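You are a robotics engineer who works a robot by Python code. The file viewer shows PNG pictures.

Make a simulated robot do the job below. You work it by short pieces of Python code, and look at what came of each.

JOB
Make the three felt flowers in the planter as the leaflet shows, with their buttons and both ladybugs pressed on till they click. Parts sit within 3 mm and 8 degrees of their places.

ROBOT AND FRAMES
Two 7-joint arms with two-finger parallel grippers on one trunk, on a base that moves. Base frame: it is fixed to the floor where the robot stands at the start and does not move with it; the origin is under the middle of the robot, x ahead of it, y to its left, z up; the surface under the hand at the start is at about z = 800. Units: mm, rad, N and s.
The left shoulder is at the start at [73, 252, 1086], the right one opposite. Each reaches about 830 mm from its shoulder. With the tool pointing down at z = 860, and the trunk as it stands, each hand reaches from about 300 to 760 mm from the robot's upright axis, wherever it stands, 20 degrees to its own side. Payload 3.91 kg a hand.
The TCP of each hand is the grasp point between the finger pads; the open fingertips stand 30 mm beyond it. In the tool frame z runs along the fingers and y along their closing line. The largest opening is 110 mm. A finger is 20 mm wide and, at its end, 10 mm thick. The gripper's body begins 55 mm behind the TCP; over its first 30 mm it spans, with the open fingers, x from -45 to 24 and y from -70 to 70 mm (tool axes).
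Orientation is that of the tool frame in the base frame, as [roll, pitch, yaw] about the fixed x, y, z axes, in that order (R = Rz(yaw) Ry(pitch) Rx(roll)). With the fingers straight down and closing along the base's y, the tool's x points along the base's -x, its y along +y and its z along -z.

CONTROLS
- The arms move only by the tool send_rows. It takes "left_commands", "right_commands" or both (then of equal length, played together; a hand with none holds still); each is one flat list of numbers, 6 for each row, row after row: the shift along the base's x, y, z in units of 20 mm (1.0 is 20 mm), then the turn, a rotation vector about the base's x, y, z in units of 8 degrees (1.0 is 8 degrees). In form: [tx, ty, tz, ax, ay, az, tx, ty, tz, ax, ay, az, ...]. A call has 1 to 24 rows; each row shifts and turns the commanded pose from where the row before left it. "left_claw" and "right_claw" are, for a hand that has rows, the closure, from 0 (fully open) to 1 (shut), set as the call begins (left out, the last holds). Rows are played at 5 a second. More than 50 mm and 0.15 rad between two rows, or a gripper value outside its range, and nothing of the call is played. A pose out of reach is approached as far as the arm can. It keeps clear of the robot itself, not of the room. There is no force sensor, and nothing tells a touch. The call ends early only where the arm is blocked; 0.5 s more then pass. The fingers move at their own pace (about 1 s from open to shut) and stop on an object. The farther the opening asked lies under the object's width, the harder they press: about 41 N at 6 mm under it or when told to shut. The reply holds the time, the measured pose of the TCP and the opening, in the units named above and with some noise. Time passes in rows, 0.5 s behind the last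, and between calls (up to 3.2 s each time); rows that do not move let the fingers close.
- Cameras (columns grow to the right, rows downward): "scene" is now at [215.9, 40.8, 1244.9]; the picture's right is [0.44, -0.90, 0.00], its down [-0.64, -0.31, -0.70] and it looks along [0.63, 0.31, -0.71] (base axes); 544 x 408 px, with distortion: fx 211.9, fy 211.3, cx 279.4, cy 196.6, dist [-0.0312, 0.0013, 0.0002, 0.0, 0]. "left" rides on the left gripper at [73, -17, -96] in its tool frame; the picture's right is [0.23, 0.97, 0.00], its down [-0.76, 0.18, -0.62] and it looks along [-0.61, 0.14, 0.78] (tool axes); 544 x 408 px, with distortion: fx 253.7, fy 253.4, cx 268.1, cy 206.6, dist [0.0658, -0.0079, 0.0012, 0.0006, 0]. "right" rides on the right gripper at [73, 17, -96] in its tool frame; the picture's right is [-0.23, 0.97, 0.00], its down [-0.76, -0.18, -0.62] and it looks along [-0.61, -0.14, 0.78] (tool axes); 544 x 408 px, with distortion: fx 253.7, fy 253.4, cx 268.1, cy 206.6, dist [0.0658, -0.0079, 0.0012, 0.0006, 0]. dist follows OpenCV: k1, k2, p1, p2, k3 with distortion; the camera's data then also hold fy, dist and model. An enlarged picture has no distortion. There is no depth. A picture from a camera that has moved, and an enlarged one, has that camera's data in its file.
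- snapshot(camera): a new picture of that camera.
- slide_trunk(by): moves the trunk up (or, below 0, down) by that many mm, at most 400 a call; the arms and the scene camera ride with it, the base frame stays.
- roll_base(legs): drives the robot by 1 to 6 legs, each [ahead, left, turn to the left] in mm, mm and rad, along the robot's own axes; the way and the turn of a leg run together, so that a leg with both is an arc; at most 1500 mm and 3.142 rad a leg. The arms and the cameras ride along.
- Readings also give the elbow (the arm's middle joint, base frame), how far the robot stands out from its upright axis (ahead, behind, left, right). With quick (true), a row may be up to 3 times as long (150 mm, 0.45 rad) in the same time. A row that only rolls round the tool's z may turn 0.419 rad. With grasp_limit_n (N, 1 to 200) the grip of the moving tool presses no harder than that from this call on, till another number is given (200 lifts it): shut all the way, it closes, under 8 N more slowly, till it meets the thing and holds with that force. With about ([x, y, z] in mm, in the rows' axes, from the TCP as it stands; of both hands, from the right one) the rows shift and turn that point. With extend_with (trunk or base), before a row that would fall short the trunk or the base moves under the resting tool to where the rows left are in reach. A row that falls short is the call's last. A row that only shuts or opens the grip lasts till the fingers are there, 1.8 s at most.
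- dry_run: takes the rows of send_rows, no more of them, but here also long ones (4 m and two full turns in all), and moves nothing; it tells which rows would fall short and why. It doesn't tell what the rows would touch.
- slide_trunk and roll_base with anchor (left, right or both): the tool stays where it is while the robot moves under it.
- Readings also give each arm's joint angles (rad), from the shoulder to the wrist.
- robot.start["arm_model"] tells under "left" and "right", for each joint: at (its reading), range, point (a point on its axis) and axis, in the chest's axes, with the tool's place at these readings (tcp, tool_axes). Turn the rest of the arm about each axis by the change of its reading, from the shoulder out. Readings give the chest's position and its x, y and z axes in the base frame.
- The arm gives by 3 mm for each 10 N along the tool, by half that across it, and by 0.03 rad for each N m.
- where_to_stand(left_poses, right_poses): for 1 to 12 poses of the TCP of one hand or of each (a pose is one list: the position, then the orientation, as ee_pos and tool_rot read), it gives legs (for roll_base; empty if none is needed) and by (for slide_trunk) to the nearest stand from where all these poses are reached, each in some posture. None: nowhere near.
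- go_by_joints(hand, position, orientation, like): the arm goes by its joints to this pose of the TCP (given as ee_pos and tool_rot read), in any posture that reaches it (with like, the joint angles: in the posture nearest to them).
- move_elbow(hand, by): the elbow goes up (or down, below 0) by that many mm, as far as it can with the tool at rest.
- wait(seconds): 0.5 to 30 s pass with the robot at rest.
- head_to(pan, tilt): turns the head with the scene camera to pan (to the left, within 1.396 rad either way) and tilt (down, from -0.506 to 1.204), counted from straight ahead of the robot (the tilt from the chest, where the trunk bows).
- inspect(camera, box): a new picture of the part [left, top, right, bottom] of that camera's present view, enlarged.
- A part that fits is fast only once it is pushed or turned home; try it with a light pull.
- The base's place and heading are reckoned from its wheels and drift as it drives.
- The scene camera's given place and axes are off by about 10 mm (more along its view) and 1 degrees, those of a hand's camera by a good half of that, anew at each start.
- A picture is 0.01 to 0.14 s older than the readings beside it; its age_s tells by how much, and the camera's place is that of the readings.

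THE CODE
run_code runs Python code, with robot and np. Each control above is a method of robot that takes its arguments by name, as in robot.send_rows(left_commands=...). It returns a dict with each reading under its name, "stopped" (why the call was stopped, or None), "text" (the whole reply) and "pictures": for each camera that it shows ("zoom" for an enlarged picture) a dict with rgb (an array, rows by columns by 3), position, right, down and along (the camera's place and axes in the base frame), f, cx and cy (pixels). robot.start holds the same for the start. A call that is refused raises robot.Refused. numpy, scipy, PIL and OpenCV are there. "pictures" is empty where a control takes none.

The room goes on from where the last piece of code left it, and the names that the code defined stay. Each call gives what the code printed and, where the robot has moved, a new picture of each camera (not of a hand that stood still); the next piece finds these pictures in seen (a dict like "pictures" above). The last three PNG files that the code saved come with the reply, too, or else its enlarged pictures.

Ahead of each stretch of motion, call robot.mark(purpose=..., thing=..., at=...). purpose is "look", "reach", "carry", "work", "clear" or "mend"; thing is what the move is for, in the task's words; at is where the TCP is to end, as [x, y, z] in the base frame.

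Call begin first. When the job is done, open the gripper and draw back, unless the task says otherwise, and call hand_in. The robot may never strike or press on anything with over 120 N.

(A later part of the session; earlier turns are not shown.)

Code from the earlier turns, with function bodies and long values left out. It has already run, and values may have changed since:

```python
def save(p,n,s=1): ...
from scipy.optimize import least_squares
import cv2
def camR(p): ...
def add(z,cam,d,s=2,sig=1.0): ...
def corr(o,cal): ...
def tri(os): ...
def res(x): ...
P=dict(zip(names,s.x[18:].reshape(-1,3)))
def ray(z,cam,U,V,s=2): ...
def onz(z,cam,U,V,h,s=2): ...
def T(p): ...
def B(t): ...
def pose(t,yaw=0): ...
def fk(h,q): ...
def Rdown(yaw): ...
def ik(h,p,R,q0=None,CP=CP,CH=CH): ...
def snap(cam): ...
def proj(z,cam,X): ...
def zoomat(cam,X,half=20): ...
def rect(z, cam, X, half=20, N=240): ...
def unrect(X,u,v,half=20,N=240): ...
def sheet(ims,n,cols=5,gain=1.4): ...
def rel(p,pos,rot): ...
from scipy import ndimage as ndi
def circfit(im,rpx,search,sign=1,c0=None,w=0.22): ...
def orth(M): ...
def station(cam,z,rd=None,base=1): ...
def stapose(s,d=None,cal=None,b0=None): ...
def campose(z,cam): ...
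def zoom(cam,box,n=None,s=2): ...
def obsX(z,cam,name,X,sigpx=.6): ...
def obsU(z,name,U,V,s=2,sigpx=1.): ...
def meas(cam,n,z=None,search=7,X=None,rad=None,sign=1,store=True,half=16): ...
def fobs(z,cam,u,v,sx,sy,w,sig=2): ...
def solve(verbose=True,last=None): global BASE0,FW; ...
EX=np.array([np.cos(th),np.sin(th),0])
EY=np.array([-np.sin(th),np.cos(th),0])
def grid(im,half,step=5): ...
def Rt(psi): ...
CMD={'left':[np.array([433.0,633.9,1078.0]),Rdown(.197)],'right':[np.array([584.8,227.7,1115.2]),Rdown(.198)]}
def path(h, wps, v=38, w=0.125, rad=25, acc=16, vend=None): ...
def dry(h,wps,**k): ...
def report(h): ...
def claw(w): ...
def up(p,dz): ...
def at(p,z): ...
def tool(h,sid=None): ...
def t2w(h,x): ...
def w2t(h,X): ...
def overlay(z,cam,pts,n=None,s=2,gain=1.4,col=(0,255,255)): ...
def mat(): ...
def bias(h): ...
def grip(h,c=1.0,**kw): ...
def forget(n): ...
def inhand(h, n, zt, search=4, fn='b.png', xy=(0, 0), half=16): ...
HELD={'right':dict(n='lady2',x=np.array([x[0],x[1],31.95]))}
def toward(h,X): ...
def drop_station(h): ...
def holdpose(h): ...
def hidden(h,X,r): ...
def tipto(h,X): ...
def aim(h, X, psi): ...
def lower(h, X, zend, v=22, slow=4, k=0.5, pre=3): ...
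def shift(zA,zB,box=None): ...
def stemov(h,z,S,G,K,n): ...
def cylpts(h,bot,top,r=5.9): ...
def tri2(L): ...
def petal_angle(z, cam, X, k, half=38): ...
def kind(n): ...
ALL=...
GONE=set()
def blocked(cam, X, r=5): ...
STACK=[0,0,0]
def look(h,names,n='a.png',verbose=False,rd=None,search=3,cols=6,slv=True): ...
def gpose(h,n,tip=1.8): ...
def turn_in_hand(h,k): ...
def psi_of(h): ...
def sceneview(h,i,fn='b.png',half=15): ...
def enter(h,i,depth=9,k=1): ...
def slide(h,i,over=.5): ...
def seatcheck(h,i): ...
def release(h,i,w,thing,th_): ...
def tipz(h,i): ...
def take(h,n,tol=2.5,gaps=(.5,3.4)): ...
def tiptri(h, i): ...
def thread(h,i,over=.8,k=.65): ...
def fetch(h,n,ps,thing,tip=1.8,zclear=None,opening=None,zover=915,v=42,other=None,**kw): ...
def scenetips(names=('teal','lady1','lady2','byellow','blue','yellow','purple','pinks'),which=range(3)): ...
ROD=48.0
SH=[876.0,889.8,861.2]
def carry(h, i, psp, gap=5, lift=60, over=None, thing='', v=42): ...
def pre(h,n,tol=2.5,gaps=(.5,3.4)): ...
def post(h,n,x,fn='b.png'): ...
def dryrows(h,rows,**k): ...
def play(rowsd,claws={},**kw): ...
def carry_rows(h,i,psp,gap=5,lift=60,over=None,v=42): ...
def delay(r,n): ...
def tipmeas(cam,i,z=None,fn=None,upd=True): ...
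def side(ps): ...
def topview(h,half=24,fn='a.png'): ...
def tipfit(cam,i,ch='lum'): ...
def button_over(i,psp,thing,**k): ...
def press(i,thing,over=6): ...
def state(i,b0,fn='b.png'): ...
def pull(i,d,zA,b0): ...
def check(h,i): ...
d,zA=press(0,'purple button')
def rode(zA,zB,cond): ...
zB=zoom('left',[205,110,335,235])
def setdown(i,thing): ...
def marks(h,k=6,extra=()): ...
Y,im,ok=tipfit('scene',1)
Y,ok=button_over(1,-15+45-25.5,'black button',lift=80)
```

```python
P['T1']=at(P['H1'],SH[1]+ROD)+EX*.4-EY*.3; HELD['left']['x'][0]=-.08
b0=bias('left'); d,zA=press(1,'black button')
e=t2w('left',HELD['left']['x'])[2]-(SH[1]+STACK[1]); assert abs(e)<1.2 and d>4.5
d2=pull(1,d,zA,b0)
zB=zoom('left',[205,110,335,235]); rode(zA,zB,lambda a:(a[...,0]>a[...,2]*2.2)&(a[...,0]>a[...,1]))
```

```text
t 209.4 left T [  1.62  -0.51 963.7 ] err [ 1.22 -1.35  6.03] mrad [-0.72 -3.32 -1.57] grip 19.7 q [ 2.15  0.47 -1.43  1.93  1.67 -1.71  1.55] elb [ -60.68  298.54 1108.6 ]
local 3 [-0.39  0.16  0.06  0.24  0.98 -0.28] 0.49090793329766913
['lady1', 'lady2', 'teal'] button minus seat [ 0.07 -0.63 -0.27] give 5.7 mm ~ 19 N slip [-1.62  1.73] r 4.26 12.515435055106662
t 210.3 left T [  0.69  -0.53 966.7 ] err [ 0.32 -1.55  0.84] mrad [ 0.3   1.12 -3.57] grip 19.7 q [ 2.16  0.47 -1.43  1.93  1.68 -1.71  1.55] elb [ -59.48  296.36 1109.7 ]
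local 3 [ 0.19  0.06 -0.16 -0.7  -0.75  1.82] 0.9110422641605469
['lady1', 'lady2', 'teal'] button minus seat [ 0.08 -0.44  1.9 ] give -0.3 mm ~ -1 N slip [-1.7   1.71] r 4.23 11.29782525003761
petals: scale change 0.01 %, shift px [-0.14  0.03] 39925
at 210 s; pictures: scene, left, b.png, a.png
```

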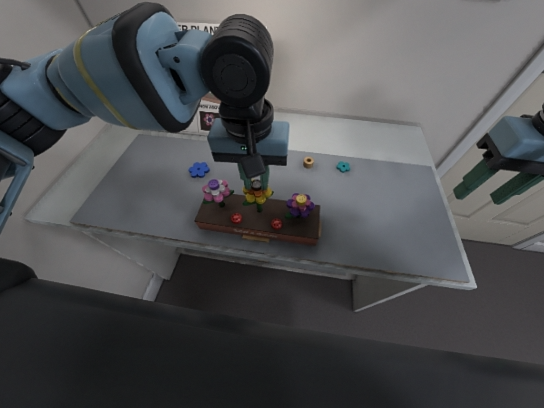

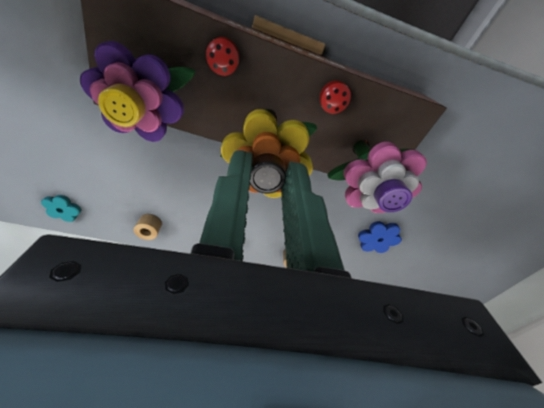

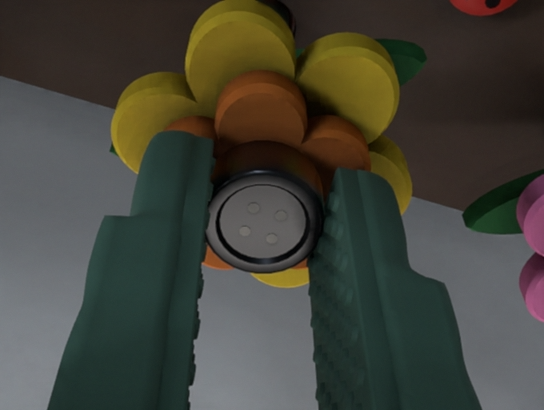

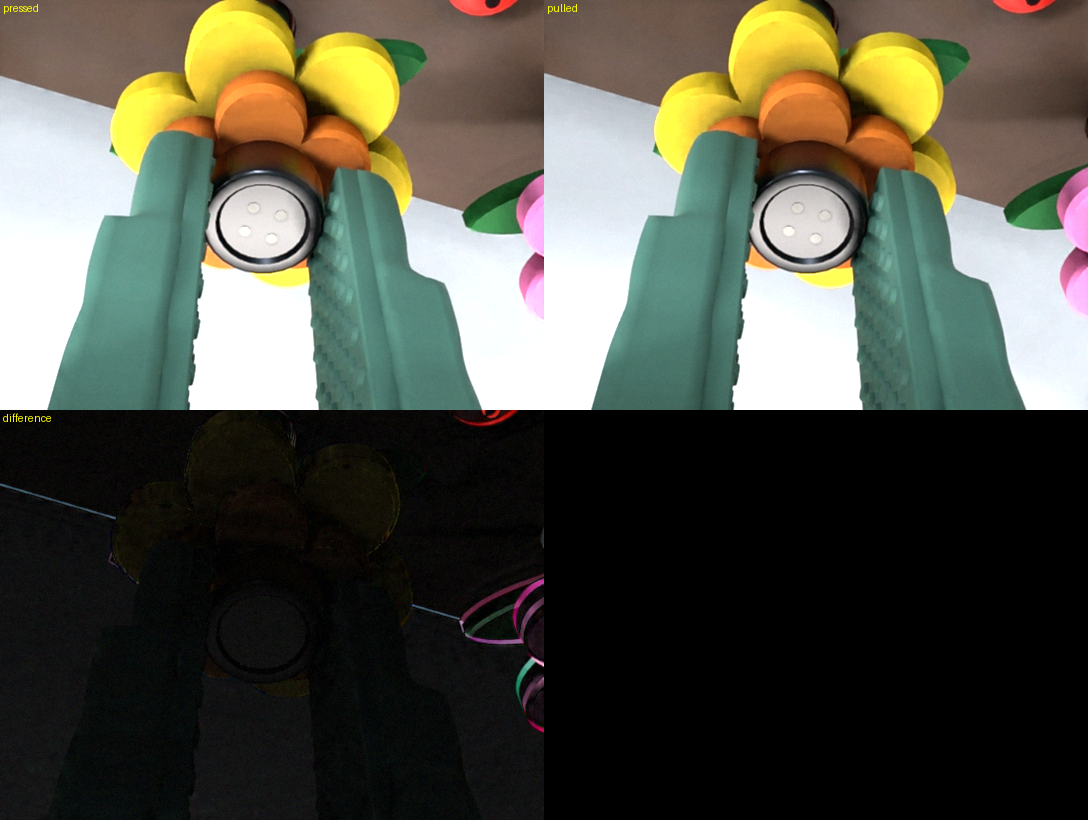

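```python
setdown(1,'black button')
p=CMD['left'][0]; tg=B((0,330,1020))
robot.mark(purpose='clear',thing='finished planter',at=[float(v) for v in tg])
play({'left':path('left',[(at(p,1010),None),(tg,Rt(0))],v=42,rad=22)},{'left':claw(50)})
look('scene',('teal','lady1','lady2','blue'),n=None)
zS=zoomat('scene',up(P['H1'],45),140); save(zS,'c.png',2)
ims=[]
for i,bn in enumerate(['bpurple','bblack','byellow']):
    X=at(P[f'H{i}'],SH[i]+41+10.05); z=zoomat('scene',up(X,-15),45); m=meas('scene',bn,z=z,X=X,store=False,search=3)
    print(bn,'off its place',T(m['X'])-T(X),'turn',round(m['ang']-45,1),m['ok'])
for lev,(dz,k) in enumerate([(41,5),(33,6),(8,2)]):
    for i in range(3):
        X=at(P[f'H{i}'],SH[i]+dz); z=zoomat('scene',up(X,0),45); im=rect(z,'scene',X,38,380).copy(); s=5.
        for j in range(k):
            a=np.radians({5:36,6:30,2:35}[k])+j*2*np.pi/k; r={5:11.9,6:18.3,2:34}[k]
            cv2.drawMarker(im,(int(round(189.5+r*s*np.cos(a))),int(round(189.5-r*s*np.sin(a)))),(0,255,255),cv2.MARKER_CROSS,9,1)
        ims.append((['small: notches','large: notches','leaf: tips'][lev],im))
sheet(ims,'a.png',3)
for n,pg in (('lady1','P0'),('lady2','P1')):
    m=meas('scene',n,store=False,search=3); print(n,T(m['X'])-T(at(P[pg],P['H1'][2])),m['ang'])
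```

```text
t 210.8 left T [ -0.33  -0.02 962.6 ] err [-0.47 -1.56 -0.77] mrad [ 0.3   1.12 -3.57] grip 19.7 q [ 2.15  0.47 -1.43  1.93  1.67 -1.71  1.55] elb [ -59.41  299.3  1107.3 ]
t 211.4 left T [ -0.33  -0.02 962.6 ] err [-0.47 -1.56 -0.77] mrad [ 0.84 -0.8  -3.57] grip 33.8 q [ 2.16  0.47 -1.43  1.93  1.67 -1.71  1.55] elb [ -59.41  299.3  1107.3 ]
t 214.2 left T [  -1.02  327.59 1020.7 ] err [-0.52 -2.56  0.7 ] mrad [-1.96  6.75 -0.03] grip 50.1 q [ 2.15  1.27 -1.25  1.92  1.72 -1.92  0.68] elb [-243.36  487.38 1102.4 ]
solve rms 0.28 outliers []
scene135 [-0.12  0.    0.01 -0.03 -0.14 -0.12]
bpurple off its place [ 0.1  -0.48  0.  ] turn 0.1 True
bblack off its place [-0.36 -0.45  0.  ] turn -0.6 True
byellow off its place [ 0.61 -0.26  0.  ] turn 0.2 True
lady1 [-0.27 -0.08 12.01] 0.10217670771292764
lady2 [-0.25 -0.06 11.98] 59.71271365206498
at 214 s; pictures: scene, left, c.png, a.png
```

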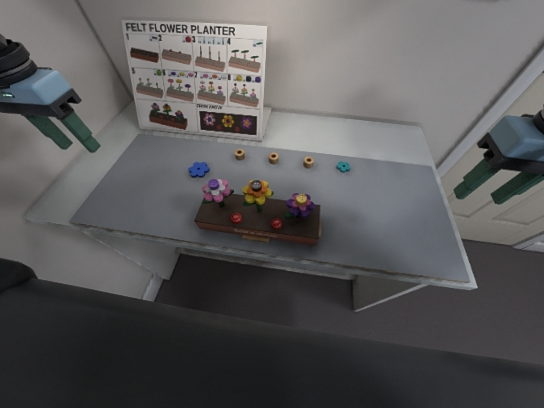

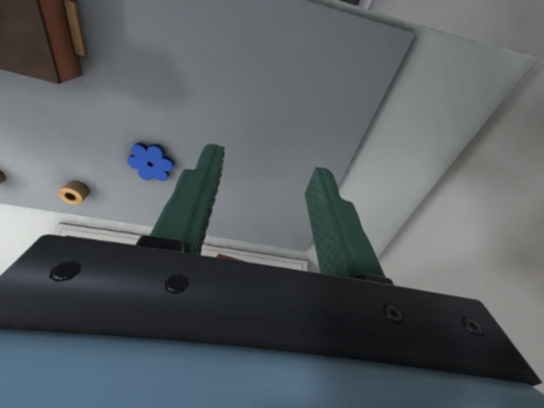

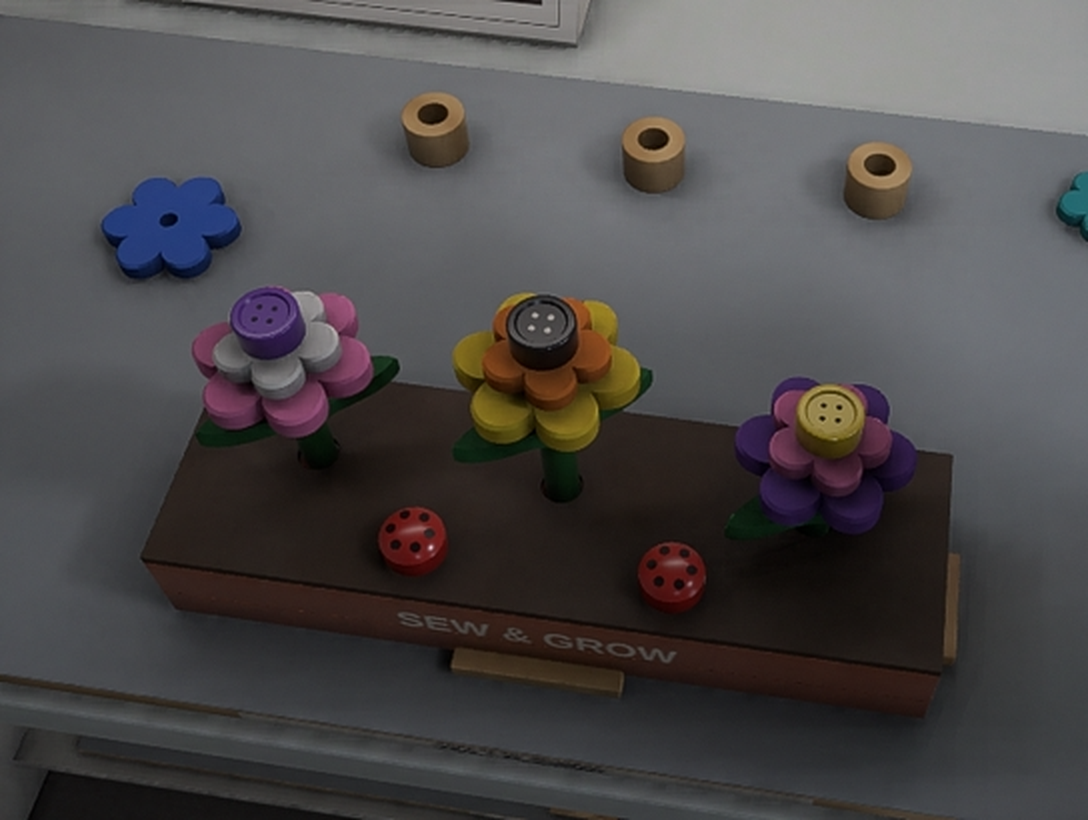

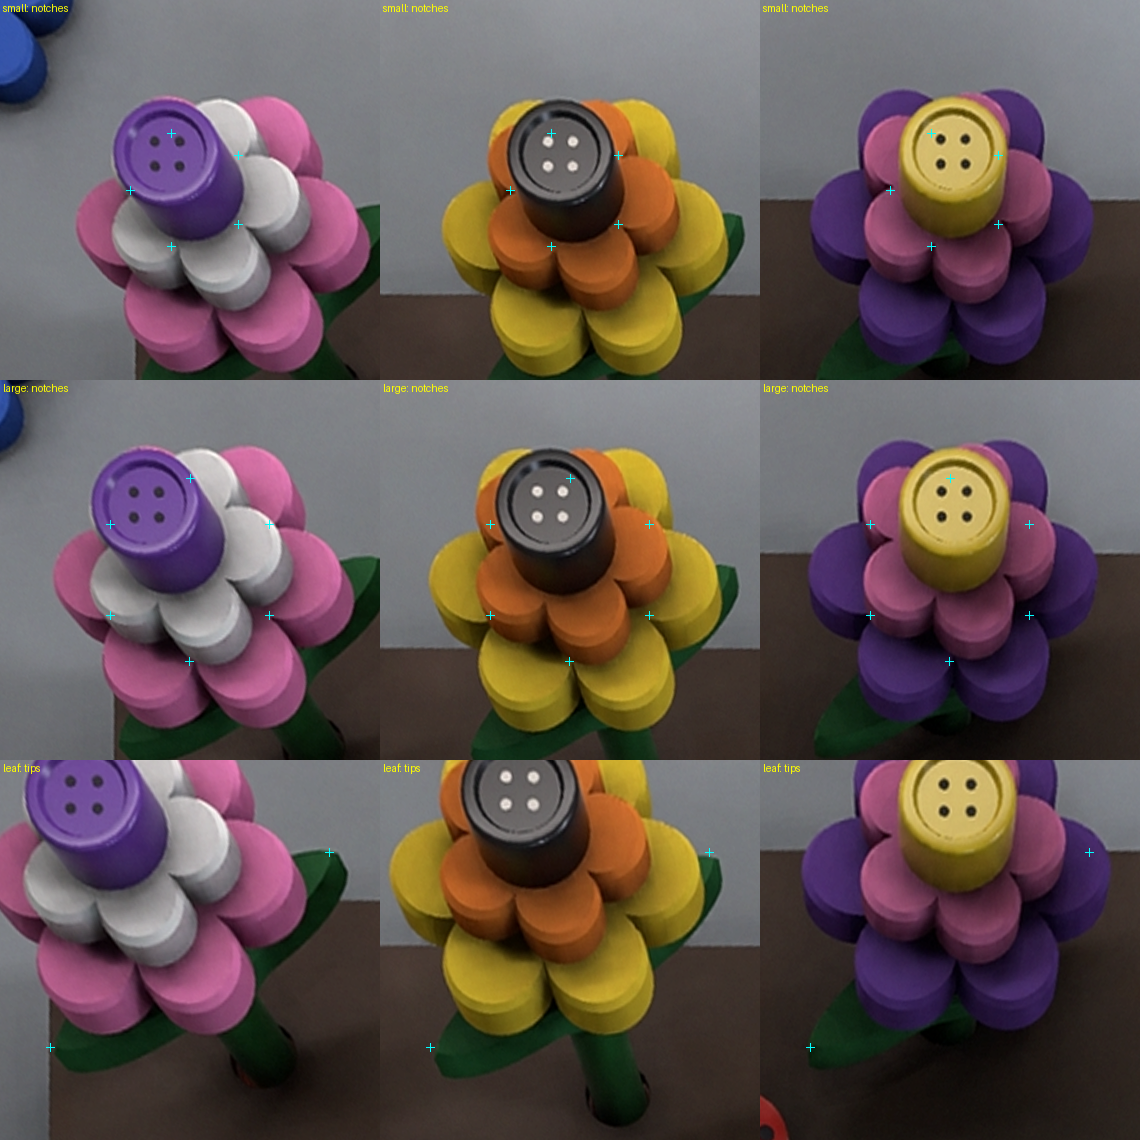

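Request:
hand_in()

```text
Handed in.
```

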